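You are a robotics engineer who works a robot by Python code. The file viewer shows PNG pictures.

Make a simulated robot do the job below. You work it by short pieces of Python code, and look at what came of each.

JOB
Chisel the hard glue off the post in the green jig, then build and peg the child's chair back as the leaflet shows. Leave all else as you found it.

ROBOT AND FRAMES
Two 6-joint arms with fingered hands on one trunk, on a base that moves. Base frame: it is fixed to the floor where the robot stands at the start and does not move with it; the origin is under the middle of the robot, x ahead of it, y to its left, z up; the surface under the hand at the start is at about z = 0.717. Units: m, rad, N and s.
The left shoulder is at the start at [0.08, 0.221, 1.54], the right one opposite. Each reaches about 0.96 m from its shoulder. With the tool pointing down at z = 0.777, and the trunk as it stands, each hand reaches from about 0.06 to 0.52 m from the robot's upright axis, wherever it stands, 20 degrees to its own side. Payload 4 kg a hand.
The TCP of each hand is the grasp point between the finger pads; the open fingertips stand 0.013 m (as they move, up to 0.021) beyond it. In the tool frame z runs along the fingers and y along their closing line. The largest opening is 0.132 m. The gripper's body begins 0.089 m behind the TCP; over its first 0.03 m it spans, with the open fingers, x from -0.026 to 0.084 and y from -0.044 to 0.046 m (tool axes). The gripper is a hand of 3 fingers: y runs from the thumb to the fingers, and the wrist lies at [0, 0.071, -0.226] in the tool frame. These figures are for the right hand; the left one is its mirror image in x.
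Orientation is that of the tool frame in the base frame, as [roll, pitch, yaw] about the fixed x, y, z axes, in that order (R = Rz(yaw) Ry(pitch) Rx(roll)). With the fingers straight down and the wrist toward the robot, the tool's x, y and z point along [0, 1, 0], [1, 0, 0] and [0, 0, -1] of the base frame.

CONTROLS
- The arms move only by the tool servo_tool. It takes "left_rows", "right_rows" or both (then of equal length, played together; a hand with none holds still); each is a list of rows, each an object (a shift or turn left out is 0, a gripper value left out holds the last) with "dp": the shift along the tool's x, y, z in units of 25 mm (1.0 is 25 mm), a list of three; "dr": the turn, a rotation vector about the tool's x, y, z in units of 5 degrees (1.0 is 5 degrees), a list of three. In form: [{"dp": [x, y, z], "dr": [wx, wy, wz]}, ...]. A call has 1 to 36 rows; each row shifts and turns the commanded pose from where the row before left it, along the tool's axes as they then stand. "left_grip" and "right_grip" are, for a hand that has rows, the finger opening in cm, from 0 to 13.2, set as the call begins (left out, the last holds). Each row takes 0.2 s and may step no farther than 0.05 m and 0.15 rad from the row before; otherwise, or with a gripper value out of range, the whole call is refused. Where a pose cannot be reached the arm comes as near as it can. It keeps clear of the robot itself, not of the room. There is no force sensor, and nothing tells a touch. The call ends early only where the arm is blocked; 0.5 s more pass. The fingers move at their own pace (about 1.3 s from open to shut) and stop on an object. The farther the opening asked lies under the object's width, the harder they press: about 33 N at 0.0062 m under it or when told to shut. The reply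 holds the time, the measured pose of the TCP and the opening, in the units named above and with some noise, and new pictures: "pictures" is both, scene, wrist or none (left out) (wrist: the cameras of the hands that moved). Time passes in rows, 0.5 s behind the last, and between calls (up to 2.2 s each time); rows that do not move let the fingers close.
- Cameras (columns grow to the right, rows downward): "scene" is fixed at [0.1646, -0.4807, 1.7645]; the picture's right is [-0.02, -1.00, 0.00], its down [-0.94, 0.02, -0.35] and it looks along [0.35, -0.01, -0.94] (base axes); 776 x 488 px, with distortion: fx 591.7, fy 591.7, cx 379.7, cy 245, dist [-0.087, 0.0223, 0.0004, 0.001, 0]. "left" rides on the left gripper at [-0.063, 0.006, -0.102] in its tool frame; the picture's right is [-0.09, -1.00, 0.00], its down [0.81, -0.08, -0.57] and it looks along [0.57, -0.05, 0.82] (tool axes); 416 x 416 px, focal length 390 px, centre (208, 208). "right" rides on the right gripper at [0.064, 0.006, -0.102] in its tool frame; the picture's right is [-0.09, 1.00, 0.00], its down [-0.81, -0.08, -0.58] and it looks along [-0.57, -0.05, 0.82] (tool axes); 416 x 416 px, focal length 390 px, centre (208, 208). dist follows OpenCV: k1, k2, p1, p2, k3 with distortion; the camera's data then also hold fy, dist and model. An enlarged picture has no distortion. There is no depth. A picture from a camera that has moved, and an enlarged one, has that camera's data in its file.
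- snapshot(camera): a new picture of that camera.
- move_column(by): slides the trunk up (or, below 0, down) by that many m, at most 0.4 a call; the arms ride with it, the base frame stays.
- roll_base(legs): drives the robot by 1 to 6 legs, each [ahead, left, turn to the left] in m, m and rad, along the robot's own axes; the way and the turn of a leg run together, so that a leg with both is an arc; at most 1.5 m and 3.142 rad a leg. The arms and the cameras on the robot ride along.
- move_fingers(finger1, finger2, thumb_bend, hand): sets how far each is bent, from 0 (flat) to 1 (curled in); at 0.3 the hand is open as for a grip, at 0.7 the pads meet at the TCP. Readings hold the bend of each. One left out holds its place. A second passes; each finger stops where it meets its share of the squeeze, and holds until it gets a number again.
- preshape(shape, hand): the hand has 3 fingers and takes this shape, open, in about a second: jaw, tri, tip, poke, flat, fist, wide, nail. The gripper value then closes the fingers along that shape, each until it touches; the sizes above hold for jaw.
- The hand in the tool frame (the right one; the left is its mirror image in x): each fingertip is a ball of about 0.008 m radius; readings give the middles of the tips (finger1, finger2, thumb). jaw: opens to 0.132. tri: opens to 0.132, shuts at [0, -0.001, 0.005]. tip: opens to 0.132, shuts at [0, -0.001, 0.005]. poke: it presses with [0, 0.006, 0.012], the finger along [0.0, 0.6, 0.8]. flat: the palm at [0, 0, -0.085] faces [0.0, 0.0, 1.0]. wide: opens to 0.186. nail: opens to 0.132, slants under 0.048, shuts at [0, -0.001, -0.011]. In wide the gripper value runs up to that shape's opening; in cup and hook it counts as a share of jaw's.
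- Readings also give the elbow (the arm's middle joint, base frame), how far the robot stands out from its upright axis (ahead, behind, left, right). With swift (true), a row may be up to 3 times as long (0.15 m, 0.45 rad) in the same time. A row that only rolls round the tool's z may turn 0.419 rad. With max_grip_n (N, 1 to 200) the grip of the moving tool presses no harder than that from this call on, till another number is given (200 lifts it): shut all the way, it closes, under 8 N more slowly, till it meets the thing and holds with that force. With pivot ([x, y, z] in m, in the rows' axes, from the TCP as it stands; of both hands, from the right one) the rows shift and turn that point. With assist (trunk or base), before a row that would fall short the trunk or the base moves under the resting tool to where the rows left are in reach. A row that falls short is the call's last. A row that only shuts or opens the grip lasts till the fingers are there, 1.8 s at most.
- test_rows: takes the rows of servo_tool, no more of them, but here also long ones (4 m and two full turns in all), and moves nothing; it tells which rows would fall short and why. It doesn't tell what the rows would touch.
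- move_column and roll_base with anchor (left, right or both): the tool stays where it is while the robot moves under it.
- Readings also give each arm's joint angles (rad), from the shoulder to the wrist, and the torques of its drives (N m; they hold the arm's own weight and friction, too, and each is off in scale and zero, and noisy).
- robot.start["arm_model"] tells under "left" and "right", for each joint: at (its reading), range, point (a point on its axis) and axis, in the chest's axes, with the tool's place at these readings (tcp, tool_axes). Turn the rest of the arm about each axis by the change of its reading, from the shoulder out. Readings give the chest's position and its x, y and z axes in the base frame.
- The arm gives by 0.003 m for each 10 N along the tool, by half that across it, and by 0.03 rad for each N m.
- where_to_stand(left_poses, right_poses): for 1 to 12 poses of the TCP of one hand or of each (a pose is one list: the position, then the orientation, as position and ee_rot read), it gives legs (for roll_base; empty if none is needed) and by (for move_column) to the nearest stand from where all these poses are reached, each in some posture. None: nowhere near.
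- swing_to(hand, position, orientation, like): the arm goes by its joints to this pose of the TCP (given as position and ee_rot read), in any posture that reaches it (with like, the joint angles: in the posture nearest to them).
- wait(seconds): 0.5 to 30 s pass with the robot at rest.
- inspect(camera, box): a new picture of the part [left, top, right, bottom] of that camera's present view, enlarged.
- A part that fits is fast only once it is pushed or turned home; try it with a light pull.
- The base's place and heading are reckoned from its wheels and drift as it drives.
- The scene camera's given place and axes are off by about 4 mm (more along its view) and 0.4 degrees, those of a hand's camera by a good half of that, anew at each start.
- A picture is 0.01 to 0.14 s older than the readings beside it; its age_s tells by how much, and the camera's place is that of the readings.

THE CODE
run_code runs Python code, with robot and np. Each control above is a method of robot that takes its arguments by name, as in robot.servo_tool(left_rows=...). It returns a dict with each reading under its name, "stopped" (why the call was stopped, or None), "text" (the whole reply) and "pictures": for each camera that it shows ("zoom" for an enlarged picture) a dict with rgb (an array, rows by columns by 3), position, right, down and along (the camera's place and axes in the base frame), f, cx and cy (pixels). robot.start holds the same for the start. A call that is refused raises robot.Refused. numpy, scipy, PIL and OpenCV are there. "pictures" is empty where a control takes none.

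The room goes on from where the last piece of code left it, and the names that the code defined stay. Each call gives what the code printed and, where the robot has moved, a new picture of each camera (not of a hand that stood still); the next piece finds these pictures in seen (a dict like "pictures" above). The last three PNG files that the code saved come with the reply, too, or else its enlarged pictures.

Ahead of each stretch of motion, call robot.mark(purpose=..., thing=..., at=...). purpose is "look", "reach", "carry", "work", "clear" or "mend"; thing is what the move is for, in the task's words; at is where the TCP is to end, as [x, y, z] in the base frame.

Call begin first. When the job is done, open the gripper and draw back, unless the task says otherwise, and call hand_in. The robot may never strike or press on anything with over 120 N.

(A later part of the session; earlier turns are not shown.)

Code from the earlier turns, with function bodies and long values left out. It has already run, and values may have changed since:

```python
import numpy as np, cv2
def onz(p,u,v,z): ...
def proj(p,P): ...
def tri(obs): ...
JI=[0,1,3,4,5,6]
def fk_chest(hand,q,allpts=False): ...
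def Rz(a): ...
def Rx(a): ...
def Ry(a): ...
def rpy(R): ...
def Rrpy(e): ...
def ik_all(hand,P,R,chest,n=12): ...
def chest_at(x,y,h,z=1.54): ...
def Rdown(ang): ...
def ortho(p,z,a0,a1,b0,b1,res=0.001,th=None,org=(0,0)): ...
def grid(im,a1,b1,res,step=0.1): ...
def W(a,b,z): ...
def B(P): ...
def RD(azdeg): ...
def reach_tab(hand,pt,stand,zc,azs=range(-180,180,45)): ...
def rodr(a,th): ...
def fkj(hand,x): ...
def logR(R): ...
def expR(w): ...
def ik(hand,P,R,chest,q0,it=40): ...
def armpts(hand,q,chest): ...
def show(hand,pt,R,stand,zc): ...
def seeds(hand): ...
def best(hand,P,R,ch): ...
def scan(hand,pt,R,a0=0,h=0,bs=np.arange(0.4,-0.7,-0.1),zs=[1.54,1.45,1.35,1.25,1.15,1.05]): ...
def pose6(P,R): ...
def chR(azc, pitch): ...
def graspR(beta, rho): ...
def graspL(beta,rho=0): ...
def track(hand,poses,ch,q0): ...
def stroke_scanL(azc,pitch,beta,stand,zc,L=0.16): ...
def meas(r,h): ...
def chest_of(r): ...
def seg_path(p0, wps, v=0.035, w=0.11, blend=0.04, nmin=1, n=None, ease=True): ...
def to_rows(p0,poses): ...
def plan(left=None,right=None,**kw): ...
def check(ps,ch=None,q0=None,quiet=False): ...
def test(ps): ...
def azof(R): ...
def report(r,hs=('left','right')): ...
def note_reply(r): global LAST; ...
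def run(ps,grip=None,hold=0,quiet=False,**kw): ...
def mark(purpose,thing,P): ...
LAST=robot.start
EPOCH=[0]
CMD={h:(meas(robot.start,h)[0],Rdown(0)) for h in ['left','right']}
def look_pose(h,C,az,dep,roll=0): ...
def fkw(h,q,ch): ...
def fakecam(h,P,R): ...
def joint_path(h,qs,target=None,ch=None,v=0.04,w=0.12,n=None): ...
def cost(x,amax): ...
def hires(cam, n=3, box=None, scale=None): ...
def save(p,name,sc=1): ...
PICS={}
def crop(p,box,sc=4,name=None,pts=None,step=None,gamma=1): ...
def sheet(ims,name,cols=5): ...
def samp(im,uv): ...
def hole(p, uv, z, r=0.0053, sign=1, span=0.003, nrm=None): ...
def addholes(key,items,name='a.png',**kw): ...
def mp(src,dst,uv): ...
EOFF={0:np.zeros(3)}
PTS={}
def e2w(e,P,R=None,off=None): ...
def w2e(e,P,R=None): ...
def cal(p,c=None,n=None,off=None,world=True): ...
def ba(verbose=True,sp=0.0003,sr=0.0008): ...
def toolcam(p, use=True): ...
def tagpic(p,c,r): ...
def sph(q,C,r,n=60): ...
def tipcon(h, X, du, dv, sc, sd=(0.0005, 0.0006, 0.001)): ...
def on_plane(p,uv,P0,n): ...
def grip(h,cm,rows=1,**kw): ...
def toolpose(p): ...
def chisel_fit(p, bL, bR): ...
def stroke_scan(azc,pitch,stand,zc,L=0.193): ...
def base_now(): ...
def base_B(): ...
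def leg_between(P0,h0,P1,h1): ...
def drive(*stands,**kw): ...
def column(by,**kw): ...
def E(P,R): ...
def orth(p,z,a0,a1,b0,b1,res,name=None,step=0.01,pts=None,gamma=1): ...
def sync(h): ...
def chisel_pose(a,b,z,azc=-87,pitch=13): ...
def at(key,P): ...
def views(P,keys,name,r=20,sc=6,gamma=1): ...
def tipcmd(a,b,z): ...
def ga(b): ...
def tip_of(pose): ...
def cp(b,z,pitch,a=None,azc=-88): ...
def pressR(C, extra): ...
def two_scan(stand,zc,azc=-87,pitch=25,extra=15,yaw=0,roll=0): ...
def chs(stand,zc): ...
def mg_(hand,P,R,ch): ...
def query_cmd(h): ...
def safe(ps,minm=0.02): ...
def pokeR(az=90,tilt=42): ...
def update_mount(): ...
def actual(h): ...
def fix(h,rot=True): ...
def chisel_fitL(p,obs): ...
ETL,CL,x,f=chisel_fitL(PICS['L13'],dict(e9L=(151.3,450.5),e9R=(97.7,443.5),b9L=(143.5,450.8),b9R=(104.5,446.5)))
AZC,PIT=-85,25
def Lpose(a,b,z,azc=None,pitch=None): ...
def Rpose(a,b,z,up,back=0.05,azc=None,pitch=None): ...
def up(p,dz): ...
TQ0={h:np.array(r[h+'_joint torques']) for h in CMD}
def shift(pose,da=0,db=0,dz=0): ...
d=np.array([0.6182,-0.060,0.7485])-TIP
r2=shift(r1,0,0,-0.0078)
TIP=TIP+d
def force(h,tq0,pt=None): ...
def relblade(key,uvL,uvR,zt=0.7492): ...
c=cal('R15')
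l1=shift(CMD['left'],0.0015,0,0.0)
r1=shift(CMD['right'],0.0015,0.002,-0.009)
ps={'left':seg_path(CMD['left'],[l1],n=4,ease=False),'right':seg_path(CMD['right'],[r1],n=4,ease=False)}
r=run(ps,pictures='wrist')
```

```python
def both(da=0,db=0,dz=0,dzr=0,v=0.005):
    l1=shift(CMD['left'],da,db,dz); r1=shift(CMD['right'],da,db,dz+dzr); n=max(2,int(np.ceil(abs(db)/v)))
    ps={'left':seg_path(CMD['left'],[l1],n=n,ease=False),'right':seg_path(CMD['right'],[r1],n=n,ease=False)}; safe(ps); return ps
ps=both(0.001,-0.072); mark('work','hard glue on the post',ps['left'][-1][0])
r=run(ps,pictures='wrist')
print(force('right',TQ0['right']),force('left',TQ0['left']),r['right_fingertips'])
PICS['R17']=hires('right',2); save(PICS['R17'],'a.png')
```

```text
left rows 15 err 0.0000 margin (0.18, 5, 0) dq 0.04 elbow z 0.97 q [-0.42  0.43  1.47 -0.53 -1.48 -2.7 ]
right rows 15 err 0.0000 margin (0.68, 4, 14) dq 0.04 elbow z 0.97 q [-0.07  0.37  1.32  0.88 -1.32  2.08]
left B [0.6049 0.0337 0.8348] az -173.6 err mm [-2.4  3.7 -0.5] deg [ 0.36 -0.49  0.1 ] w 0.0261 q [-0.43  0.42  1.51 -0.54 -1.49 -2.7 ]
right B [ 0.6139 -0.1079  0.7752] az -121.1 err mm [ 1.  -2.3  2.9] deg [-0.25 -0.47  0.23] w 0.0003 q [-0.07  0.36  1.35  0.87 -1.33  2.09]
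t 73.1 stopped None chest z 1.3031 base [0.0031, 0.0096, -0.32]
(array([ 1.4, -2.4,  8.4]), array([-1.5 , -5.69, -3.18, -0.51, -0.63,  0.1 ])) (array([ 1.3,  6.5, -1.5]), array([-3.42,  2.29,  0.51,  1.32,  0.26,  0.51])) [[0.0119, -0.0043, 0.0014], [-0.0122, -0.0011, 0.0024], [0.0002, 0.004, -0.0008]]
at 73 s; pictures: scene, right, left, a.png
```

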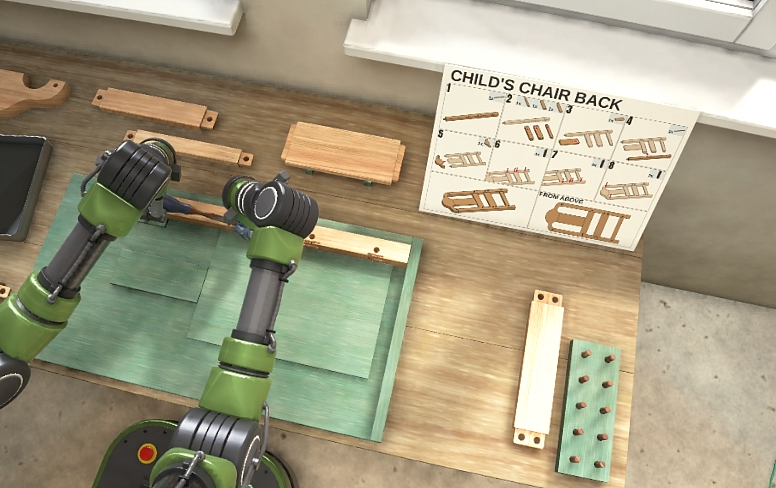

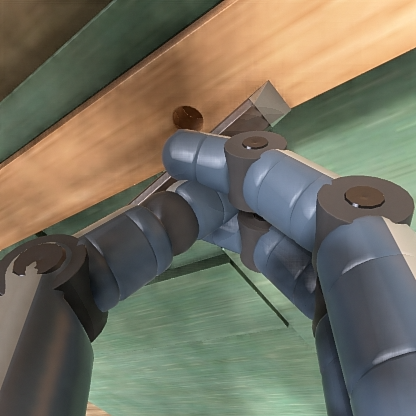

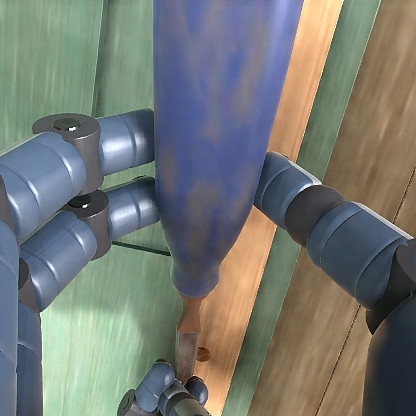

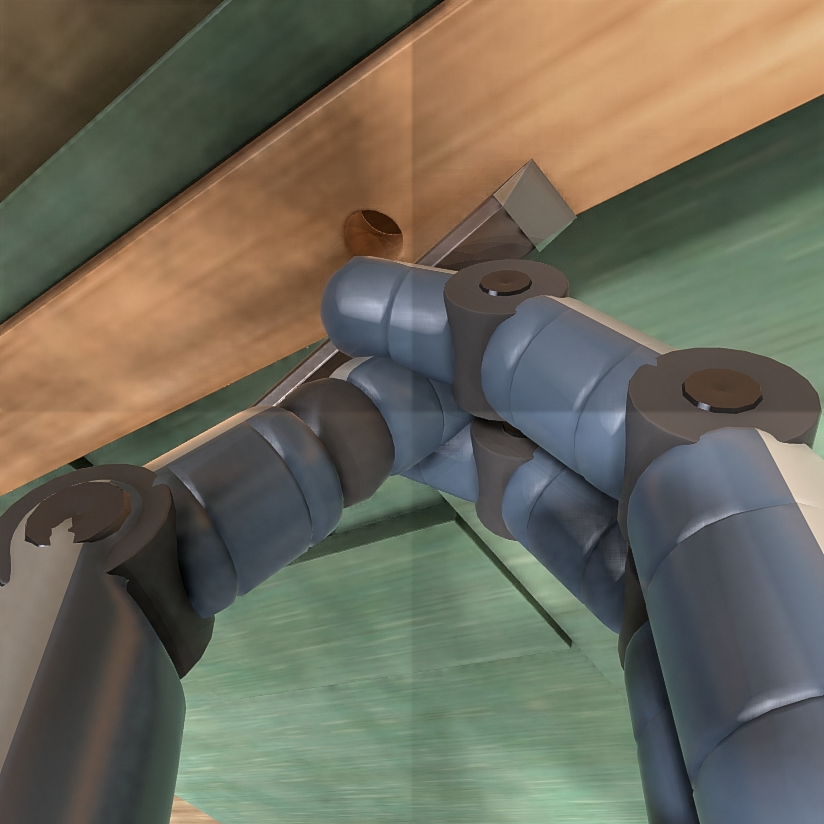

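```python
def edge(key,uvL,uvR,ne):
    c=cal(key); eL=B(onz(c,*uvL,0.7492)); eR=B(onz(c,*uvR,0.7492)); n=B(onz(c,*ne,0.7492)); print('edge from the post edge mm: %.1f .. %.1f, b %.4f'%((eR[0]-n[0])*1000,(eL[0]-n[0])*1000,(eL[1]+eR[1])/2))
edge('R17',(533,158),(577,215),(620,193))
ps=both(-0.003,-0.042,dzr=-0.0007,v=0.007); mark('work','hard glue on the post',ps['left'][-1][0])
r=run(ps,pictures='wrist')
print(force('right',TQ0['right']),force('left',TQ0['left']),r['right_fingertips'])
PICS['R18']=hires('right',2); save(PICS['R18'],'a.png')
```

```text
edge from the post edge mm: -0.2 .. 11.7, b -0.1268
left rows 6 err 0.0000 margin (0.31, 5, 0) dq 0.05 elbow z 0.98 q [-0.5   0.49  1.39 -0.56 -1.49 -2.63]
right rows 6 err 0.0000 margin (0.62, 4, 5) dq 0.03 elbow z 0.97 q [ 0.01  0.37  1.32  0.9  -1.39  2.03]
left B [ 0.6025 -0.0075  0.8334] az -173.7 err mm [-1.4  4.5 -1.9] deg [ 0.36 -0.49 -0.02] w 0.0263 q [-0.5   0.46  1.42 -0.57 -1.5  -2.63]
right B [ 0.6103 -0.1505  0.7736] az -121.4 err mm [ 0.7 -3.   2. ] deg [-0.03 -0.2   0.05] w 0.0003 q [ 0.02  0.36  1.35  0.9  -1.4   2.04]
t 75.0 stopped None chest z 1.3031 base [0.0031, 0.0096, -0.32]
(array([ 1.9, -3.1, 10.3]), array([-1.7 , -7.41, -4.  , -0.5 , -0.75,  0.11])) (array([ 1. ,  6.7, -2. ]), array([-3.36,  3.46,  0.6 ,  1.28,  0.35,  0.63])) [[0.0119, -0.0043, 0.0014], [-0.0124, -0.0023, 0.0025], [-0.0009, 0.0054, -0.0017]]
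at 75 s; pictures: scene, right, left, a.png
```

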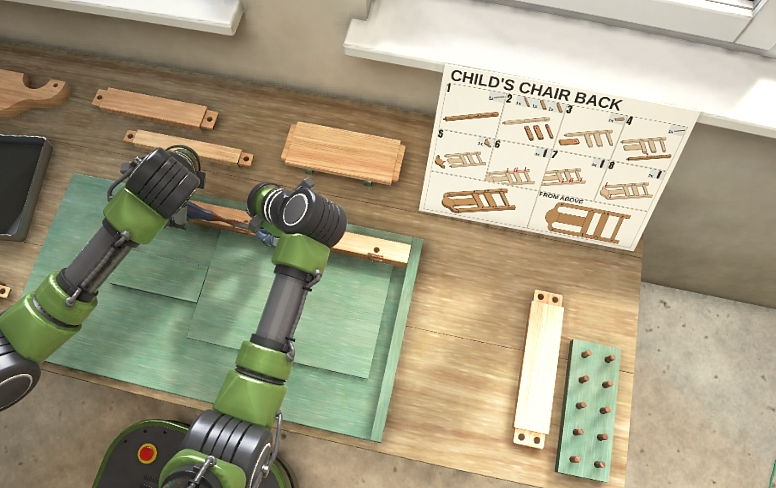

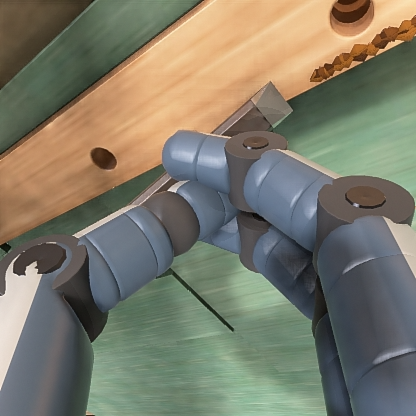

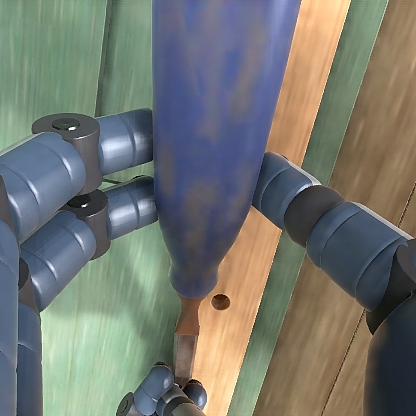

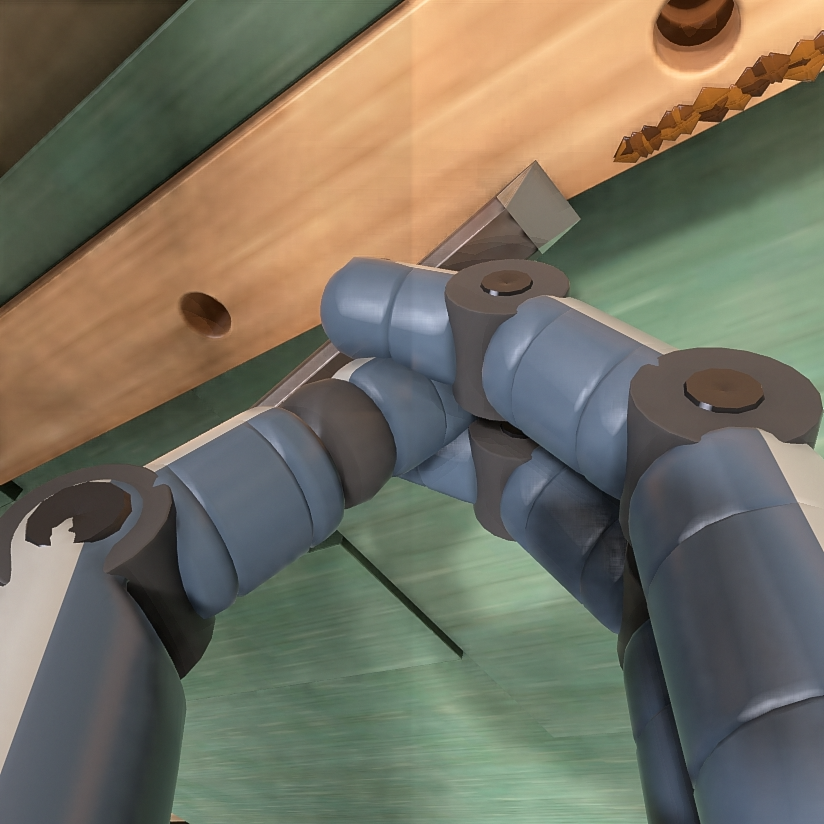

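```python
edge('R18',(535,160),(580,218),(620,175))
ps=both(0.0007,-0.082,v=0.0055); p2={h:seg_path(ps[h][-1],[shift(ps[h][-1],0.0001,-0.068,0)],n=7,ease=False) for h in ps}
ps={h:ps[h]+p2[h] for h in ps}; safe(ps); mark('work','hard glue on the post',ps['left'][-1][0])
r=run(ps,pictures='wrist')
print(force('right',TQ0['right']),r['right_fingertips'])
PICS['R19']=hires('right',2); save(PICS['R19'],'a.png')
```

```text
edge from the post edge mm: -3.6 .. 8.5, b -0.1702
left rows 15 err 0.0000 margin (0.38, 5, 0) dq 0.05 elbow z 0.99 q [-0.61  0.63  1.14 -0.6  -1.47 -2.48]
right rows 15 err 0.0000 margin (0.51, 4, 14) dq 0.03 elbow z 0.97 q [ 0.17  0.41  1.26  0.93 -1.5   1.92]
left rows 22 err 0.0000 margin (0.38, 5, 0) dq 0.05 elbow z 0.99 q [-0.69  0.8   0.84 -0.64 -1.41 -2.33]
right rows 22 err 0.0000 margin (0.44, 4, 21) dq 0.03 elbow z 0.97 q [ 0.29  0.47  1.16  0.95 -1.57  1.82]
left B [ 0.6017 -0.1603  0.8331] az -173.7 err mm [-1.7  1.7 -2.2] deg [ 0.51 -0.26 -0.02] w 0.0264 q [-0.7   0.78  0.89 -0.64 -1.43 -2.34]
right B [ 0.6095 -0.3018  0.7751] az -121.5 err mm [ 0.4 -4.3  3.5] deg [-0.19 -0.24 -0.05] w 0.0003 q [ 0.3   0.46  1.19  0.95 -1.59  1.83]
t 80.0 stopped None chest z 1.3018 base [0.0031, 0.0096, -0.32]
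(array([ 2.1, -5.8,  7. ]), array([-3.24, -4.58, -3.78, -0.05, -0.99,  0.28])) [[0.012, -0.0033, 0.0013], [-0.012, -0.0001, 0.0041], [-0.0003, 0.0038, -0.0012]]
at 80 s; pictures: scene, right, left, a.png
```

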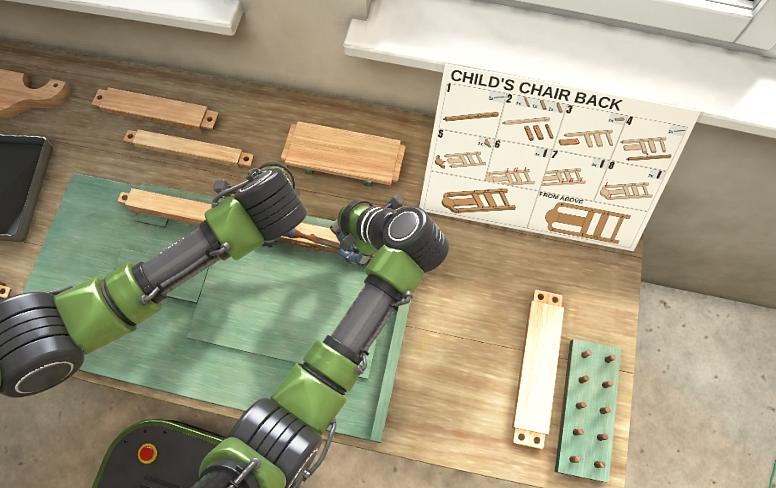

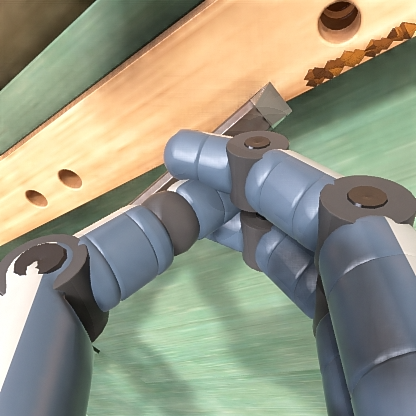

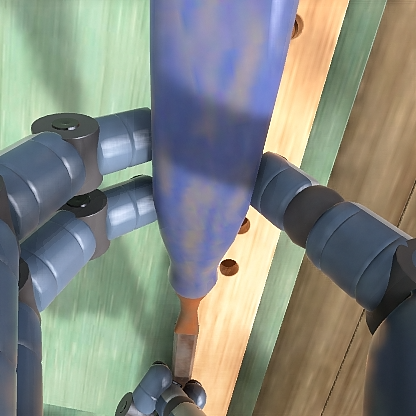

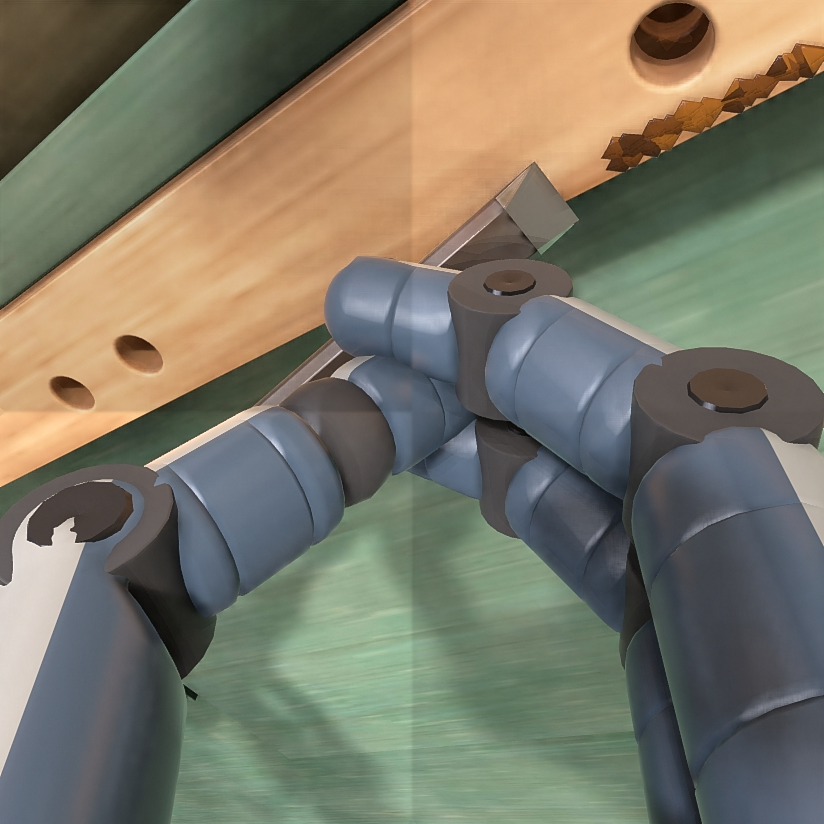

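```python
ps=both(0.0003,-0.051,dzr=-0.0005,v=0.0052); mark('work','hard glue on the post',ps['left'][-1][0])
r=run(ps,pictures='wrist'); print(force('right',TQ0['right']))
PICS['R20']=hires('right',3,box=(140,0,416,138)); save(PICS['R20'],'a.png',1.5)
```

```text
left rows 10 err 0.0000 margin (0.28, 2, 9) dq 0.12 elbow z 1.07 q [-0.75  1.07  0.32 -0.68 -1.24 -2.13]
right rows 10 err 0.0000 margin (0.39, 4, 9) dq 0.04 elbow z 0.99 q [ 0.37  0.54  1.05  0.95 -1.62  1.74]
left B [ 0.6013 -0.2114  0.8331] az -173.5 err mm [-2.   1.6 -2.2] deg [ 0.4  -0.38  0.13] w 0.0264 q [-0.75  0.98  0.5  -0.68 -1.32 -2.18]
right B [ 0.6099 -0.3522  0.7741] az -121.4 err mm [ 0.9 -3.7  3. ] deg [-0.19 -0.24  0.01] w 0.0003 q [ 0.38  0.53  1.09  0.95 -1.63  1.75]
t 82.7 stopped None chest z 1.3002 base [0.0031, 0.0096, -0.32]
(array([ 3. , -4.5,  5.2]), array([-2.16, -4.41, -3.3 , -0.12, -1.02,  0.32]))
at 83 s; pictures: scene, right, left, a.png
```

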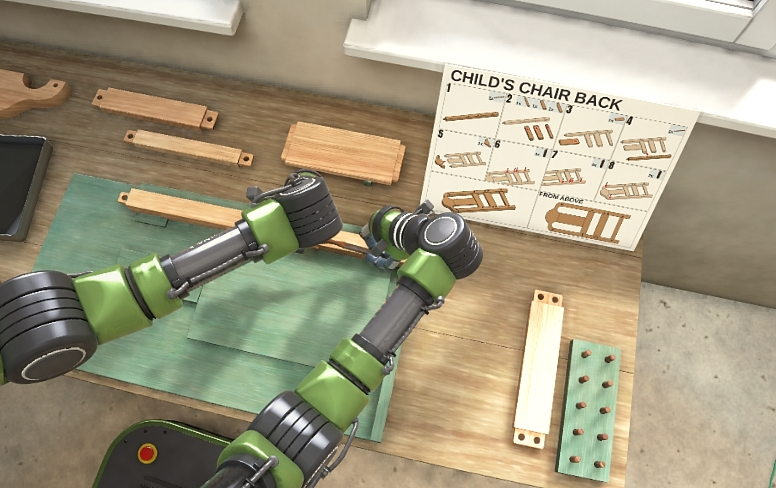

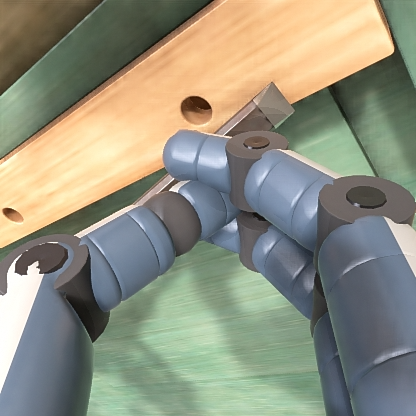

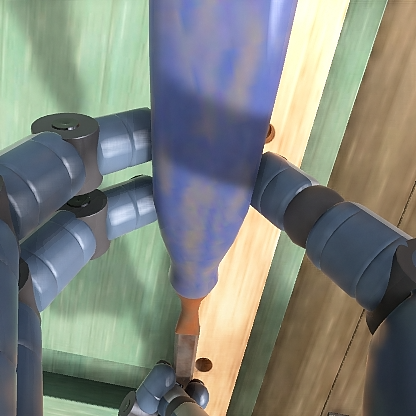

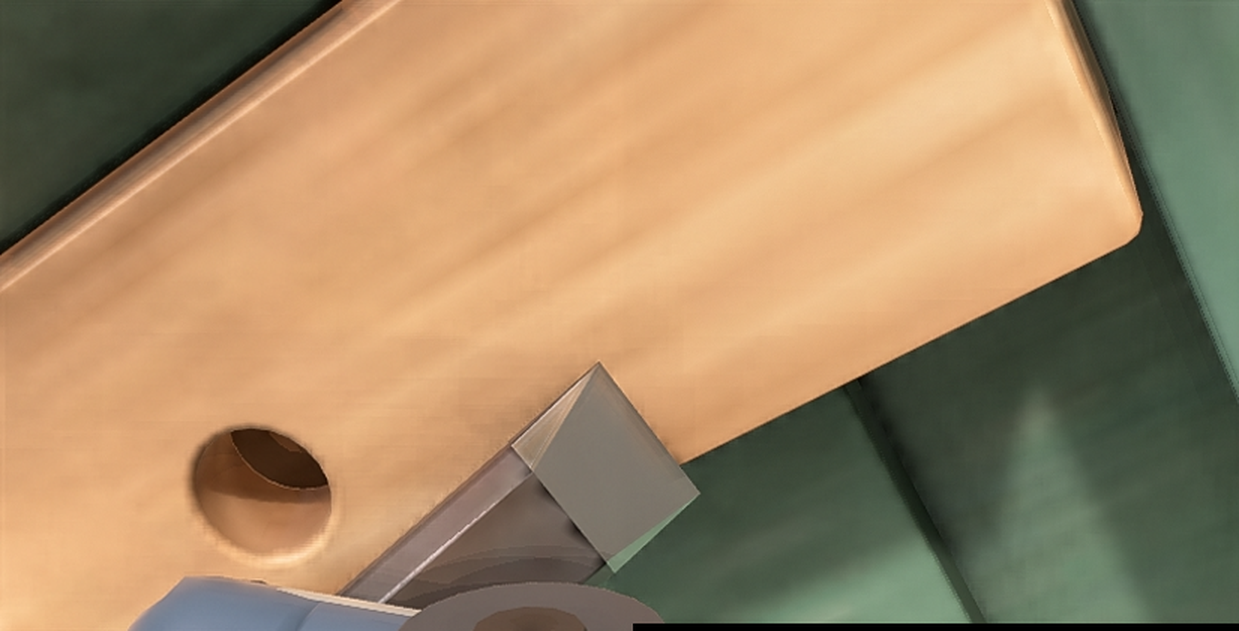

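```python
Cback=chR(-9.55,0); Rb=Cback@CL.T; Pb=W(0.5695,-0.5608,0.7183)-Rb@ETL
for stand in [(0,-0.3,0),(0,-0.35,0),(0,-0.4,0),(0,-0.3,-15),(0,-0.25,-20),(0,-0.35,-10)]:
    print(stand,' | '.join('%.2f '%zc+mg_('left',Pb,Rb,chs(stand,zc))+mg_('left',Pb+[0,0,0.1],Rb,chs(stand,zc))+mg_('right',W(0.488,-0.671,0.722),RD(90),chs(stand,zc))+mg_('right',W(0.488,-0.671,0.82),RD(90),chs(stand,zc))+mg_('right',W(0.5,-0.212,0.74),RD(90),chs(stand,zc)) for zc in [1.42,1.36]))
print('Z')
for stand in [(0,0.05,-30),(0,0.1,-40),(0,0.15,-45),(0,0.2,-45),(0,0.2,-30),(0,0.15,-55)]:
  for zc in [1.32,1.25,1.18]:
    ch=chs(stand,zc)
    print(stand,zc,'Rwide',mg_('right',W(0.5,-0.212,0.74),RD(90),ch),'Lnar',mg_('left',W(0.772,0.08,0.72),RD(180),ch),mg_('left',W(0.5,-0.346,0.74),RD(-90),ch),'Lmed',mg_('left',W(0.847,0.182,0.72),RD(180),ch),mg_('left',W(0.5,-0.097,0.74),RD(-90),ch),'Lspl',mg_('left',W(0.82,-0.235,0.73),RD(180),ch),mg_('left',W(0.5,0.04,0.74),RD(180),ch))
```

```text
(0, -0.3, 0) 1.42     --    0.10(-0.6)0.71(-1.6)0.48(-1.8)    --     | 1.36 0.23(-0.6)    --    0.57(-1.7)0.35(-1.9)0.15(-0.9)
(0, -0.35, 0) 1.42 0.37(-0.5)0.05(-0.7)0.63(-1.5)0.40(-1.7)    --     | 1.36 0.16(-0.7)    --    0.49(-1.6)0.27(-1.8)0.29(-0.7)
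(0, -0.4, 0) 1.42 0.31(-0.6)0.03(-0.8)0.55(-1.4)0.33(-1.6)    --     | 1.36 0.13(-0.7)    --    0.41(-1.5)0.19(-1.7)    --    
(0, -0.3, -15) 1.42 0.31(-0.5)    --    0.73(-1.5)0.49(-1.7)    --     | 1.36 0.10(-0.6)    --    0.57(-1.6)0.35(-1.8)    --    
(0, -0.25, -20) 1.42 0.40(-0.4)0.00(-0.5)0.78(-1.5)0.57(-1.8)    --     | 1.36 0.13(-0.5)    --    0.66(-1.7)0.43(-1.9)    --    
(0, -0.35, -10) 1.42 0.27(-0.5)    --    0.64(-1.4)0.40(-1.6)    --     | 1.36 0.09(-0.6)    --    0.49(-1.6)0.27(-1.8)    --    
Z
(0, 0.05, -30) 1.32 Rwide 0.38(-1.5) Lnar 0.16(-2.8)     --     Lmed     --         --     Lspl     --     0.48(-2.5)
(0, 0.05, -30) 1.25 Rwide 0.22(-1.6) Lnar 0.11(-2.9)     --     Lmed     --         --     Lspl     --     0.40(-2.6)
(0, 0.05, -30) 1.18 Rwide 0.09(-1.8) Lnar 0.08(-2.9)     --     Lmed     --         --     Lspl     --     0.27(-2.7)
(0, 0.1, -40) 1.32 Rwide 0.52(-1.5) Lnar 0.20(-2.8)     --     Lmed     --         --     Lspl     --     0.57(-2.4)
(0, 0.1, -40) 1.25 Rwide 0.35(-1.7) Lnar 0.15(-2.8)     --     Lmed     --         --     Lspl     --     0.40(-2.5)
(0, 0.1, -40) 1.18 Rwide 0.21(-1.8) Lnar 0.12(-2.9)     --     Lmed     --         --     Lspl     --     0.25(-2.6)
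(0, 0.15, -45) 1.32 Rwide 0.65(-1.6) Lnar 0.28(-2.7)     --     Lmed 0.03(-3.0)     --     Lspl     --     0.61(-2.3)
(0, 0.15, -45) 1.25 Rwide 0.46(-1.7) Lnar 0.22(-2.8)     --     Lmed 0.00(-3.0)     --     Lspl     --     0.43(-2.4)
(0, 0.15, -45) 1.18 Rwide 0.31(-1.8) Lnar 0.18(-2.8)     --     Lmed     --         --     Lspl     --     0.28(-2.5)
(0, 0.2, -45) 1.32 Rwide 0.57(-1.6) Lnar 0.40(-2.6)     --     Lmed 0.15(-2.8)     --     Lspl     --     0.70(-2.2)
(0, 0.2, -45) 1.25 Rwide 0.53(-1.8) Lnar 0.33(-2.7)     --     Lmed 0.10(-2.9)     --     Lspl     --     0.52(-2.3)
(0, 0.2, -45) 1.18 Rwide 0.38(-1.9) Lnar 0.27(-2.7)     --     Lmed 0.07(-2.9)     --     Lspl     --     0.35(-2.5)
(0, 0.2, -30) 1.32 Rwide 0.57(-1.7) Lnar 0.54(-2.5)     --     Lmed     --     0.03(-0.6) Lspl     --     0.71(-2.2)
(0, 0.2, -30) 1.25 Rwide 0.41(-1.8) Lnar 0.43(-2.6)     --     Lmed 0.22(-2.8)     --     Lspl     --     0.54(-2.3)
(0, 0.2, -30) 1.18 Rwide 0.27(-2.0) Lnar 0.36(-2.6)     --     Lmed 0.17(-2.8)     --     Lspl     --     0.36(-2.4)
(0, 0.15, -55) 1.32 Rwide     --     Lnar 0.19(-2.8)     --     Lmed     --         --     Lspl     --     0.53(-2.4)
(0, 0.15, -55) 1.25 Rwide 0.58(-1.6) Lnar 0.15(-2.9)     --     Lmed     --         --     Lspl     --     0.34(-2.5)
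(0, 0.15, -55) 1.18 Rwide 0.41(-1.8) Lnar 0.11(-2.9)     --     Lmed     --         --     Lspl 0.19(-2.2) 0.19(-2.6)
at 83 s; pictures: none, as the robot has not moved
```

```python
def bestz(hand,P,R,stand,zs=[1.5,1.42,1.35,1.28,1.2,1.12]):
    res=[]
    for zc in zs:
        o=best(hand,P,R,chs(stand,zc))
        if o: res.append((o[0][1],zc,o[0][0][6]))
    if not res: return '      --      '
    m=max(res); return '%.2f@%.2f(%+.1f)'%m
for stand in [(0,-0.2,35),(0,-0.2,45),(0,-0.25,40),(0,-0.15,25),(0,-0.2,25),(0,-0.05,25),(0,-0.15,10)]:
    print(stand,'Lmed',bestz('left',W(0.5,-0.097,0.74),RD(-90),stand),'Rnar',bestz('right',W(0.772,0.08,0.72),RD(180),stand),bestz('right',W(0.5,-0.346,0.74),RD(90),stand),'Rspl',bestz('right',W(0.82,-0.235,0.73),RD(180),stand),bestz('right',W(0.5,0.04,0.74),RD(180),stand))
```

```text
(0, -0.2, 35) Lmed 0.42@1.35(-1.2) Rnar 0.63@1.20(-2.3) 0.60@1.50(-1.2) Rspl 0.13@1.35(-2.9) 0.92@1.42(-1.9)
(0, -0.2, 45) Lmed 0.33@1.28(-1.3) Rnar 0.64@1.28(-2.3) 0.67@1.50(-1.3) Rspl 0.11@1.42(-2.9) 0.94@1.50(-1.7)
(0, -0.25, 40) Lmed 0.50@1.35(-1.2) Rnar 0.64@1.12(-2.4) 0.53@1.50(-1.1) Rspl 0.22@1.35(-2.8) 0.91@1.42(-1.8)
(0, -0.15, 25) Lmed 0.30@1.35(-1.1) Rnar 0.55@1.12(-2.5) 0.64@1.50(-1.2) Rspl 0.10@1.35(-2.9) 0.96@1.42(-2.0)
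(0, -0.2, 25) Lmed 0.33@1.42(-1.0) Rnar 0.39@1.12(-2.3) 0.56@1.50(-1.1) Rspl 0.26@1.35(-2.7) 0.97@1.42(-1.9)
(0, -0.05, 25) Lmed 0.16@1.28(-1.0) Rnar 0.54@1.28(-2.5) 0.83@1.50(-1.5) Rspl       --       1.04@1.50(-2.0)
(0, -0.15, 10) Lmed 0.37@1.42(-1.0) Rnar       --       0.62@1.50(-1.2) Rspl 0.18@1.28(-2.8) 0.88@1.42(-1.9)
at 83 s; pictures: none, as the robot has not moved
```

```python
P,R=CMD['right']; Pl_,Rl_=CMD['left']
ps=plan(right=[(P+W(0,-0.012,0.03),R),(P+W(-0.06,-0.12,0.06),R)],left=[(Pl_+W(0,0.003,0.012),Rl_),Lpose(0.55,-0.33,0.785,-70,10)],v=0.025,blend=0.015); safe(ps)
mark('clear','hard glue on the post',ps['left'][-1][0])
r=run(ps,pictures='none')
r=column(0.12)
PICS['S21']=hires('scene',6,box=(215,195,425,275)); save(PICS['S21'],'a.png')
PICS['L21']=hires('left',3,box=(140,277,277,416)); crop(PICS['L21'],(70,400,180,480),7,'b.png',step=10)
```

```text
left rows 8 err 0.0000 margin (0.35, 4, 7) dq 0.23 elbow z 0.97 q [-0.79  0.42  1.49 -0.59 -1.66 -2.05]
right rows 8 err 0.0000 margin (0.12, 4, 7) dq 0.04 elbow z 1.00 q [ 0.61  0.59  1.16  0.97 -1.89  1.73]
left B [ 0.4838 -0.1592  0.8213] az -160.0 err mm [-1.   1.3 -1.4] deg [ 0.35  0.07 -0.3 ] w 0.0264 q [-0.79  0.41  1.51 -0.59 -1.66 -2.05]
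right B [ 0.5496 -0.4686  0.8308] az -121.5 err mm [ 0.6 -0.1 -0.3] deg [0.09 0.26 0.07] w 0.0003 q [ 0.6   0.58  1.18  0.97 -1.9   1.74]
t 85.8 stopped None chest z 1.3 base [0.0031, 0.0096, -0.32]
left B [ 0.4841 -0.1598  0.9392] az -160.0 err mm [-0.7  0.8 -3.3] deg [ 0.35  0.07 -0.3 ] w 0.0264 q [-0.79  0.41  1.51 -0.59 -1.66 -2.06]
right B [ 0.5508 -0.4697  0.9501] az -121.5 err mm [ 1.8 -1.2 -0.8] deg [0.09 0.26 0.07] w 0.0003 q [ 0.6   0.58  1.18  0.97 -1.9   1.74]
t 88.1 stopped None chest z 1.4198 base [0.0031, 0.0096, -0.32]
at 90 s; pictures: scene, right, left, a.png, b.png
```

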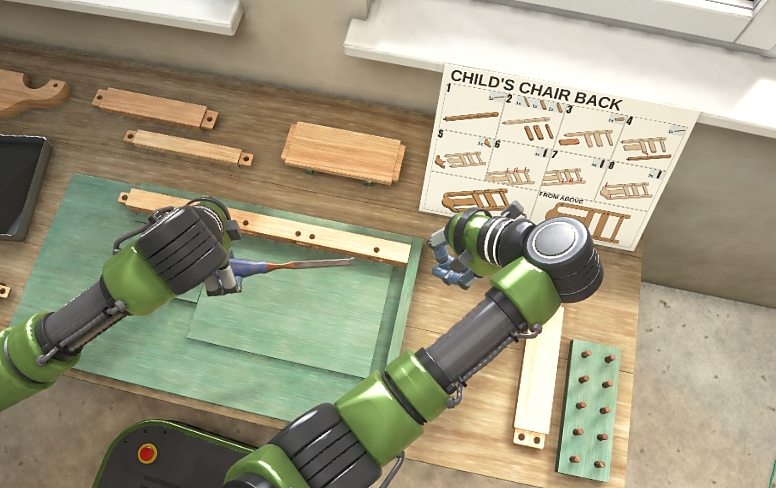

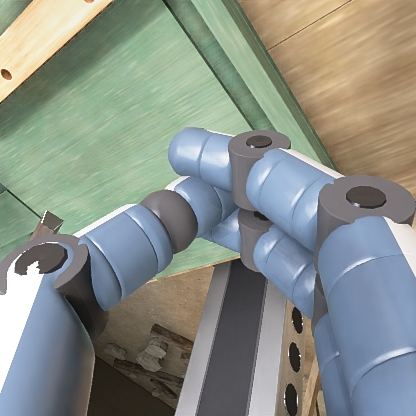

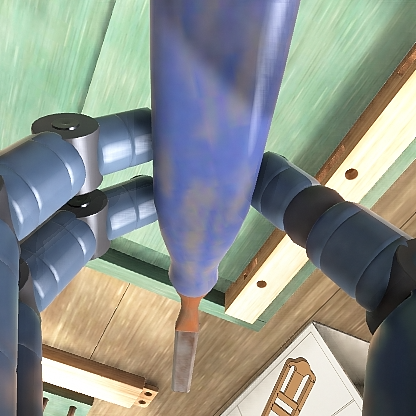

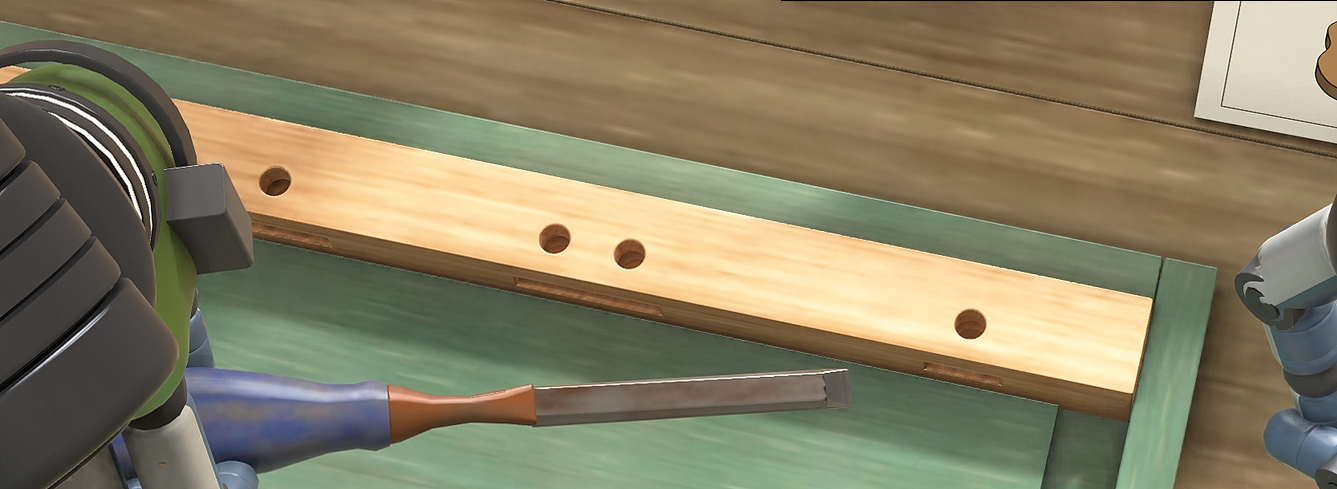

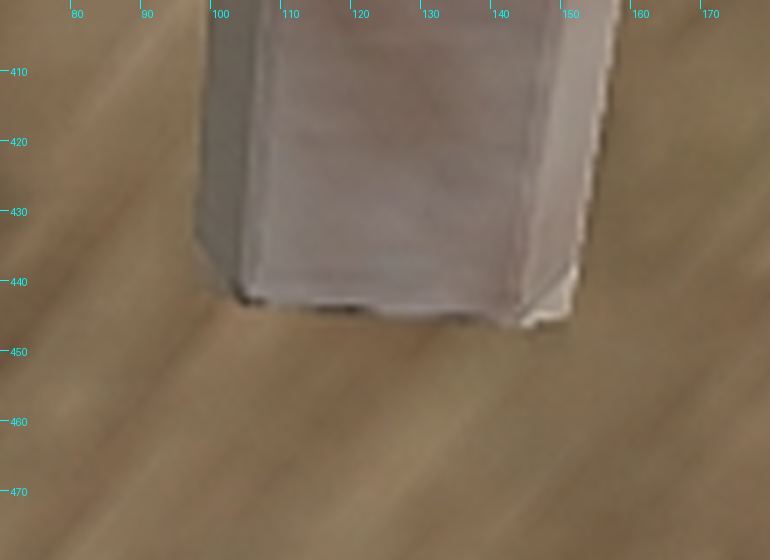

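```python
ETL,CL,x,f=chisel_fitL(PICS['L21'],dict(e9L=(151.3,445.3),e9R=(98,440.3),b9L=(144.3,446.5),b9R=(104.5,443.3))); print(ETL,x,f.round(1))
Rb=Cback@CL.T; Pb=W(0.5695,-0.5608,0.7183)-Rb@ETL; print(B(Pb),base_B())
sP=(0,-0.30,-5.4); a0,b0,h0=base_B(); dB=W(a0-sP[0],b0-sP[1],0)
ch=chest_of(LAST); tl=E(Pb+dB+[0,0,0.05],Rb)
qW=best('right',W(0.488,-0.671,0.84),RD(90),chs(sP,1.42))[0][0]; qpark=qW.copy(); qpark[0]+=0.9; print(qW,qpark)
ql=ik('left',*tl,ch,LAST['left_joint angles'])[0]
qmid=(np.array(LAST['right_joint angles'])+qpark)/2; qmid[5]=-1.75; qmid[1]+=0.1
n=len(joint_path('right',[qmid,qpark]))
ps={'left':joint_path('left',[ql],tl,n=n),'right':joint_path('right',[qmid,qpark])}; safe(ps)
for a,b in list(zip(ps['left'],ps['right']))[::3]: print(B(a[0]).round(3),B(a[0]+a[1]@ETL).round(3),B(b[0]).round(3))
```

```text
[ 0.1854 -0.0003  0.038 ] [ 2.4565 -0.3378  0.4608] [-0.6  0.2  0.2  0.2 -0.7 -0.2  1.  -0.2]
[ 0.3829 -0.5297  0.7232] (np.float64(0.001), np.float64(0.0106), -4.27)
[ 0.0726  0.1357  0.      1.5746 -0.6853 -1.574  -1.7897] [ 0.9726  0.1357  0.      1.5746 -0.6853 -1.574  -1.7897]
left rows 31 err 0.0000 margin (0.22, 4, 30) dq 0.05 elbow z 1.09 q [-1.05  0.54  0.78 -0.49 -1.79 -0.54]
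right rows 31 err 0.0000 margin (0.12, 4, 0) dq 0.12 elbow z 1.05 q [ 0.97  0.14  1.57 -0.69 -1.57 -1.79]
[ 0.483 -0.163  0.939] [ 0.547 -0.337  0.902] [ 0.55  -0.478  0.949]
[ 0.471 -0.18   0.921] [ 0.552 -0.348  0.887] [ 0.555 -0.538  0.941]
[ 0.46  -0.196  0.902] [ 0.557 -0.355  0.871] [ 0.553 -0.596  0.941]
[ 0.448 -0.209  0.883] [ 0.563 -0.357  0.854] [ 0.542 -0.644  0.944]
[ 0.437 -0.219  0.864] [ 0.567 -0.354  0.837] [ 0.524 -0.677  0.946]
[ 0.426 -0.227  0.846] [ 0.571 -0.346  0.82 ] [ 0.499 -0.697  0.944]
[ 0.416 -0.231  0.829] [ 0.573 -0.334  0.805] [ 0.462 -0.703  0.929]
[ 0.406 -0.233  0.812] [ 0.574 -0.317  0.791] [ 0.412 -0.697  0.903]
[ 0.397 -0.232  0.797] [ 0.573 -0.297  0.78 ] [ 0.35  -0.682  0.874]
[ 0.388 -0.228  0.783] [ 0.571 -0.275  0.772] [ 0.278 -0.66   0.849]
[ 0.382 -0.223  0.773] [ 0.568 -0.256  0.768] [ 0.221 -0.64   0.838]
at 90 s; pictures: none, as the robot has not moved
```

```python
mark('carry','chisel',Pb)
r=run(ps,grip={'right':8.5},pictures='none')
r=drive((0,-0.30,-4.27))
PICS['L22']=hires('left',3); save(PICS['L22'],'a.png')
```

```text
left B [ 0.3797 -0.221   0.7715] az -100.1 err mm [-1.9  2.  -1.7] deg [-0.01 -0.15 -0.07] w 0.0264 q [-1.05  0.52  0.82 -0.5  -1.8  -0.55]
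right B [ 0.2198 -0.6399  0.8358] az 39.5 err mm [-1.3  0.6 -1.7] deg [0.19 0.03 0.24] w 0.0858 q [ 0.98  0.13  1.59 -0.68 -1.57 -1.8 ]
t 96.5 stopped None chest z 1.4194 base [0.0031, 0.0096, -0.32]
legs [[0.022, -0.31, 0.0]] base (np.float64(0.002), np.float64(-0.3051), -4.16)
left B [ 0.3747 -0.5283  0.772 ] az -100.2 err mm [-5.6  9.6 -1.2] deg [-0.18 -0.17 -0.28] w 0.0263 q [-1.05  0.52  0.83 -0.5  -1.8  -0.55]
right B [ 0.2143 -0.9454  0.8384] az 39.3 err mm [-6.3 10.3  0.9] deg [ 0.02  0.05 -0.05] w 0.0858 q [ 0.98  0.13  1.59 -0.68 -1.57 -1.8 ]
t 98.9 stopped None chest z 1.4179 base [-0.0727, -0.2969, -0.318]
at 99 s; pictures: scene, right, left, a.png
```

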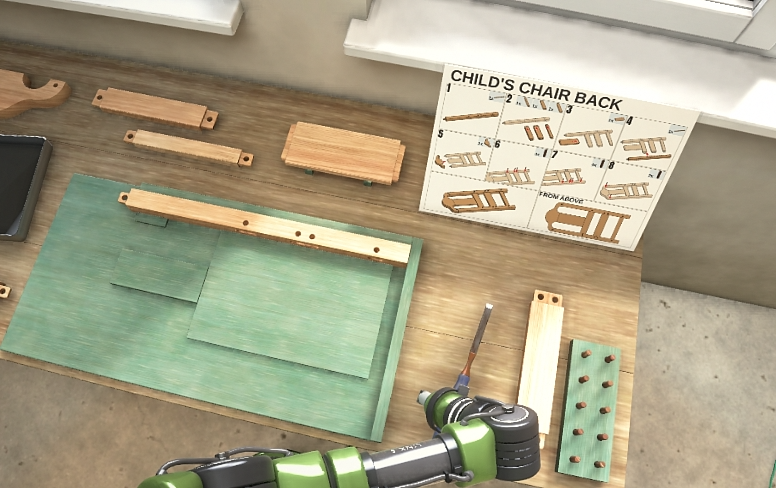

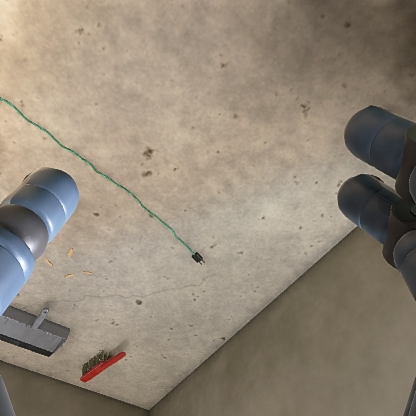

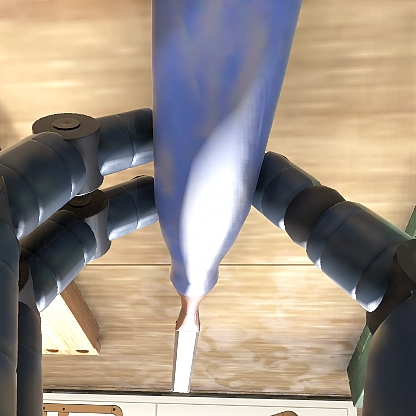

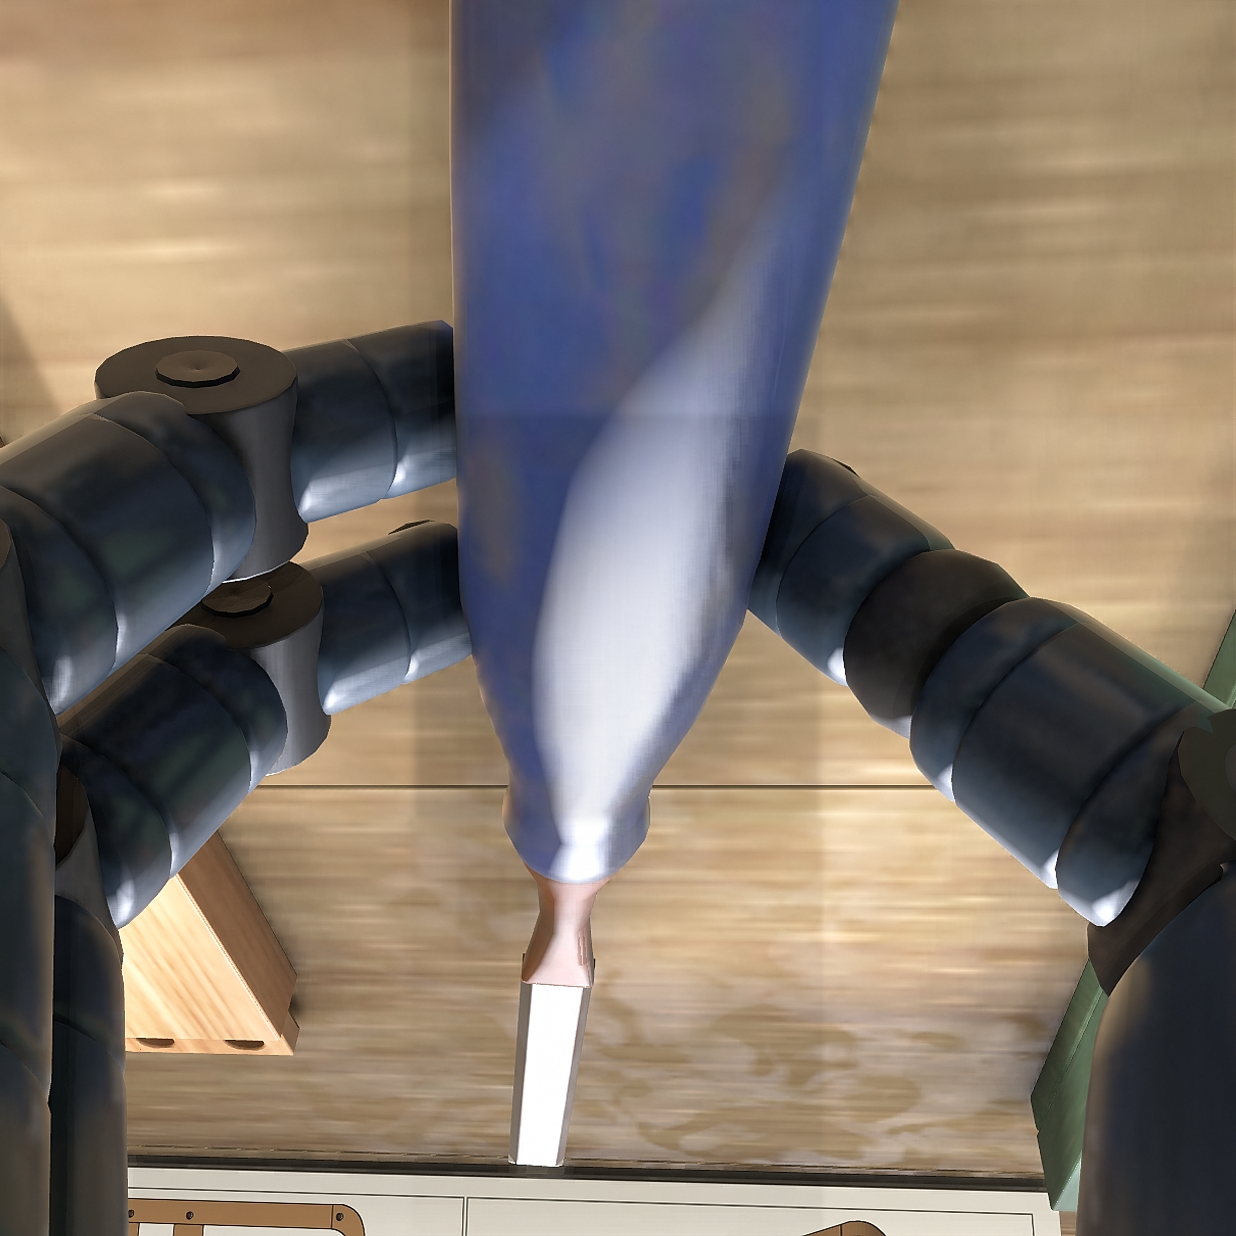

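```python
sync('left'); sync('right'); print(LAST['chest position'],LAST['chest axes'])
c=cal('L22'); d1=B(PTS['fenO']-onz(c,1054,1211,0.7392)); d2=B(PTS['w1']-onz(c,244,1042,0.7204)); print(d1,d2, B(onz(c,400,787,0.706)))
EOFF[3][:2]+=W(*((d1+d2)/2))[:2]
fix('left')
ps=plan(left=[E(Pb+[0,0,0.012],Rb)],v=0.015); ps['left']+=seg_path(ps['left'][-1],[E(Pb+[0,0,0.0005],Rb)],v=0.004,ease=False); safe(ps)
mark('carry','chisel',E(Pb,Rb)[0])
r=run(ps,pictures='none')
r=grip('left',5.2,pictures='none')
```

```text
[-0.0726, -0.293, 1.4179] [[0.9495, -0.3137, -0.0013], [0.3137, 0.9495, 0.0002], [0.0012, -0.0007, 1.0]]
[-0.0046 -0.0078  0.0001] [-0.0037 -0.0048  0.0001] [ 0.5146 -0.5874  0.706 ]
fix left [1.  0.8 0.9] [ 0.08 -0.13 -0.02]
left rows 8 err 0.0026 margin (0.0, 2, 7) dq 0.22 elbow z 1.12 q [-1.04  0.87  0.03 -0.49 -1.37 -0.33]
Traceback (most recent call last):
  File "code75", line 6, in <module>
    ps=plan(left=[E(Pb+[0,0,0.012],Rb)],v=0.015); ps['left']+=seg_path(ps['left'][-1],[E(Pb+[0,0,0.0005],Rb)],v=0.004,ease=False); safe(ps)
                                                                                                                                   ~~~~^^^^
  File "code47", line 15, in safe
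    check(ps); raise RuntimeError('path not in reach: %s err %.4f margin %.2f'%(h,e,m))
               ^^^^^^^^^^^^^^^^^^^^^^^^^^^^^^^^^^^^^^^^^^^^^^^^^^^^^^^^^^^^^^^^^^^^^^^^
RuntimeError: path not in reach: left err 0.0026 margin 0.00
at 99 s; pictures: none, as the robot has not moved
```

```python
r=column(-0.03); fix('left')
ps=plan(left=[E(Pb+[0,0,0.008],Rb)],v=0.01); ps['left']+=seg_path(ps['left'][-1],[E(Pb+[0,0,0.0005],Rb)],v=0.004,ease=False); safe(ps)
r=run(ps,pictures='none')
r=grip('left',5.2,pictures='none')
ch=chest_of(LAST)
P,R=CMD['left']
# left: up and back to wait at the left, turned for the medium rail; right: over the wide rail
tl=E(W(0.47,-0.10,0.90),RD(-150)); trr=E(W(0.488,-0.671,0.80),RD(90))
pl=seg_path(CMD['left'],[(P+[0,0,0.035],R),E(W(0.42,-0.40,0.83),RD(-125)),tl],v=0.04,blend=0.03)
qr=ik('right',*trr,ch,qW)[0]; pr=joint_path('right',[qr],trr,v=0.035)
k=5; n=max(len(pl),len(pr)+k); ps={'left':pl+[pl[-1]]*(n-len(pl)),'right':[CMD['right']]*k+pr+[pr[-1]]*(n-k-len(pr))}; safe(ps)
for a,b in list(zip(ps['left'],ps['right']))[::2]: print(B(a[0]).round(3),B(b[0]).round(3))
```

```text
left B [ 0.3745 -0.5293  0.742 ] az -100.2 err mm [-1.2 -1.7 -3.4] deg [ 0.04  0.11 -0.02] w 0.0263 q [-1.05  0.52  0.82 -0.5  -1.8  -0.54]
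right B [ 0.2144 -0.9485  0.8062] az 39.3 err mm [ 0.1 -3.1 -4.7] deg [ 0.16 -0.02 -0.  ] w 0.0858 q [ 0.98  0.12  1.59 -0.68 -1.57 -1.79]
t 100.1 stopped None chest z 1.3904 base [-0.0726, -0.2971, -0.318]
fix left [-0.4 -1.9 -3.6] [-0.06  0.02 -0.06]
left rows 4 err 0.0000 margin (0.25, 4, 0) dq 0.07 elbow z 1.09 q [-1.04  0.58  0.64 -0.49 -1.7  -0.51]
left B [ 0.3822 -0.5279  0.7232] az -100.1 err mm [-0.  -0.6 -0.5] deg [-0.07 -0.19 -0.08] w 0.0263 q [-1.04  0.56  0.69 -0.49 -1.72 -0.51]
t 101.4 stopped None chest z 1.3904 base [-0.0726, -0.2971, -0.318]
left B [ 0.3815 -0.5286  0.7243] az -100.1 err mm [-0.8 -1.4  0.6] deg [-0.07 -0.19 -0.08] w 0.0515 q [-1.04  0.56  0.68 -0.49 -1.71 -0.51]
t 102.6 stopped None chest z 1.3904 base [-0.0726, -0.2971, -0.318]
left rows 18 err 0.0000 margin (0.1, 4, 3) dq 0.20 elbow z 1.01 q [-0.06 -0.11  2.12 -0.41 -1.44 -2.55]
right rows 18 err 0.0000 margin (0.43, 4, 6) dq 0.08 elbow z 1.02 q [ 0.08  0.15  1.54 -0.69 -1.56 -1.76]
[ 0.382 -0.527  0.741] [ 0.214 -0.945  0.811]
[ 0.394 -0.489  0.78 ] [ 0.214 -0.945  0.811]
[ 0.41  -0.432  0.811] [ 0.214 -0.945  0.811]
[ 0.426 -0.368  0.837] [ 0.255 -0.928  0.81 ]
[ 0.439 -0.294  0.854] [ 0.315 -0.894  0.808]
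[ 0.452 -0.22   0.872] [ 0.369 -0.85   0.806]
[ 0.465 -0.145  0.889] [ 0.416 -0.799  0.804]
[ 0.473 -0.098  0.9  ] [ 0.454 -0.741  0.802]
[ 0.473 -0.098  0.9  ] [ 0.481 -0.684  0.8  ]
at 103 s; pictures: scene, right, left
```

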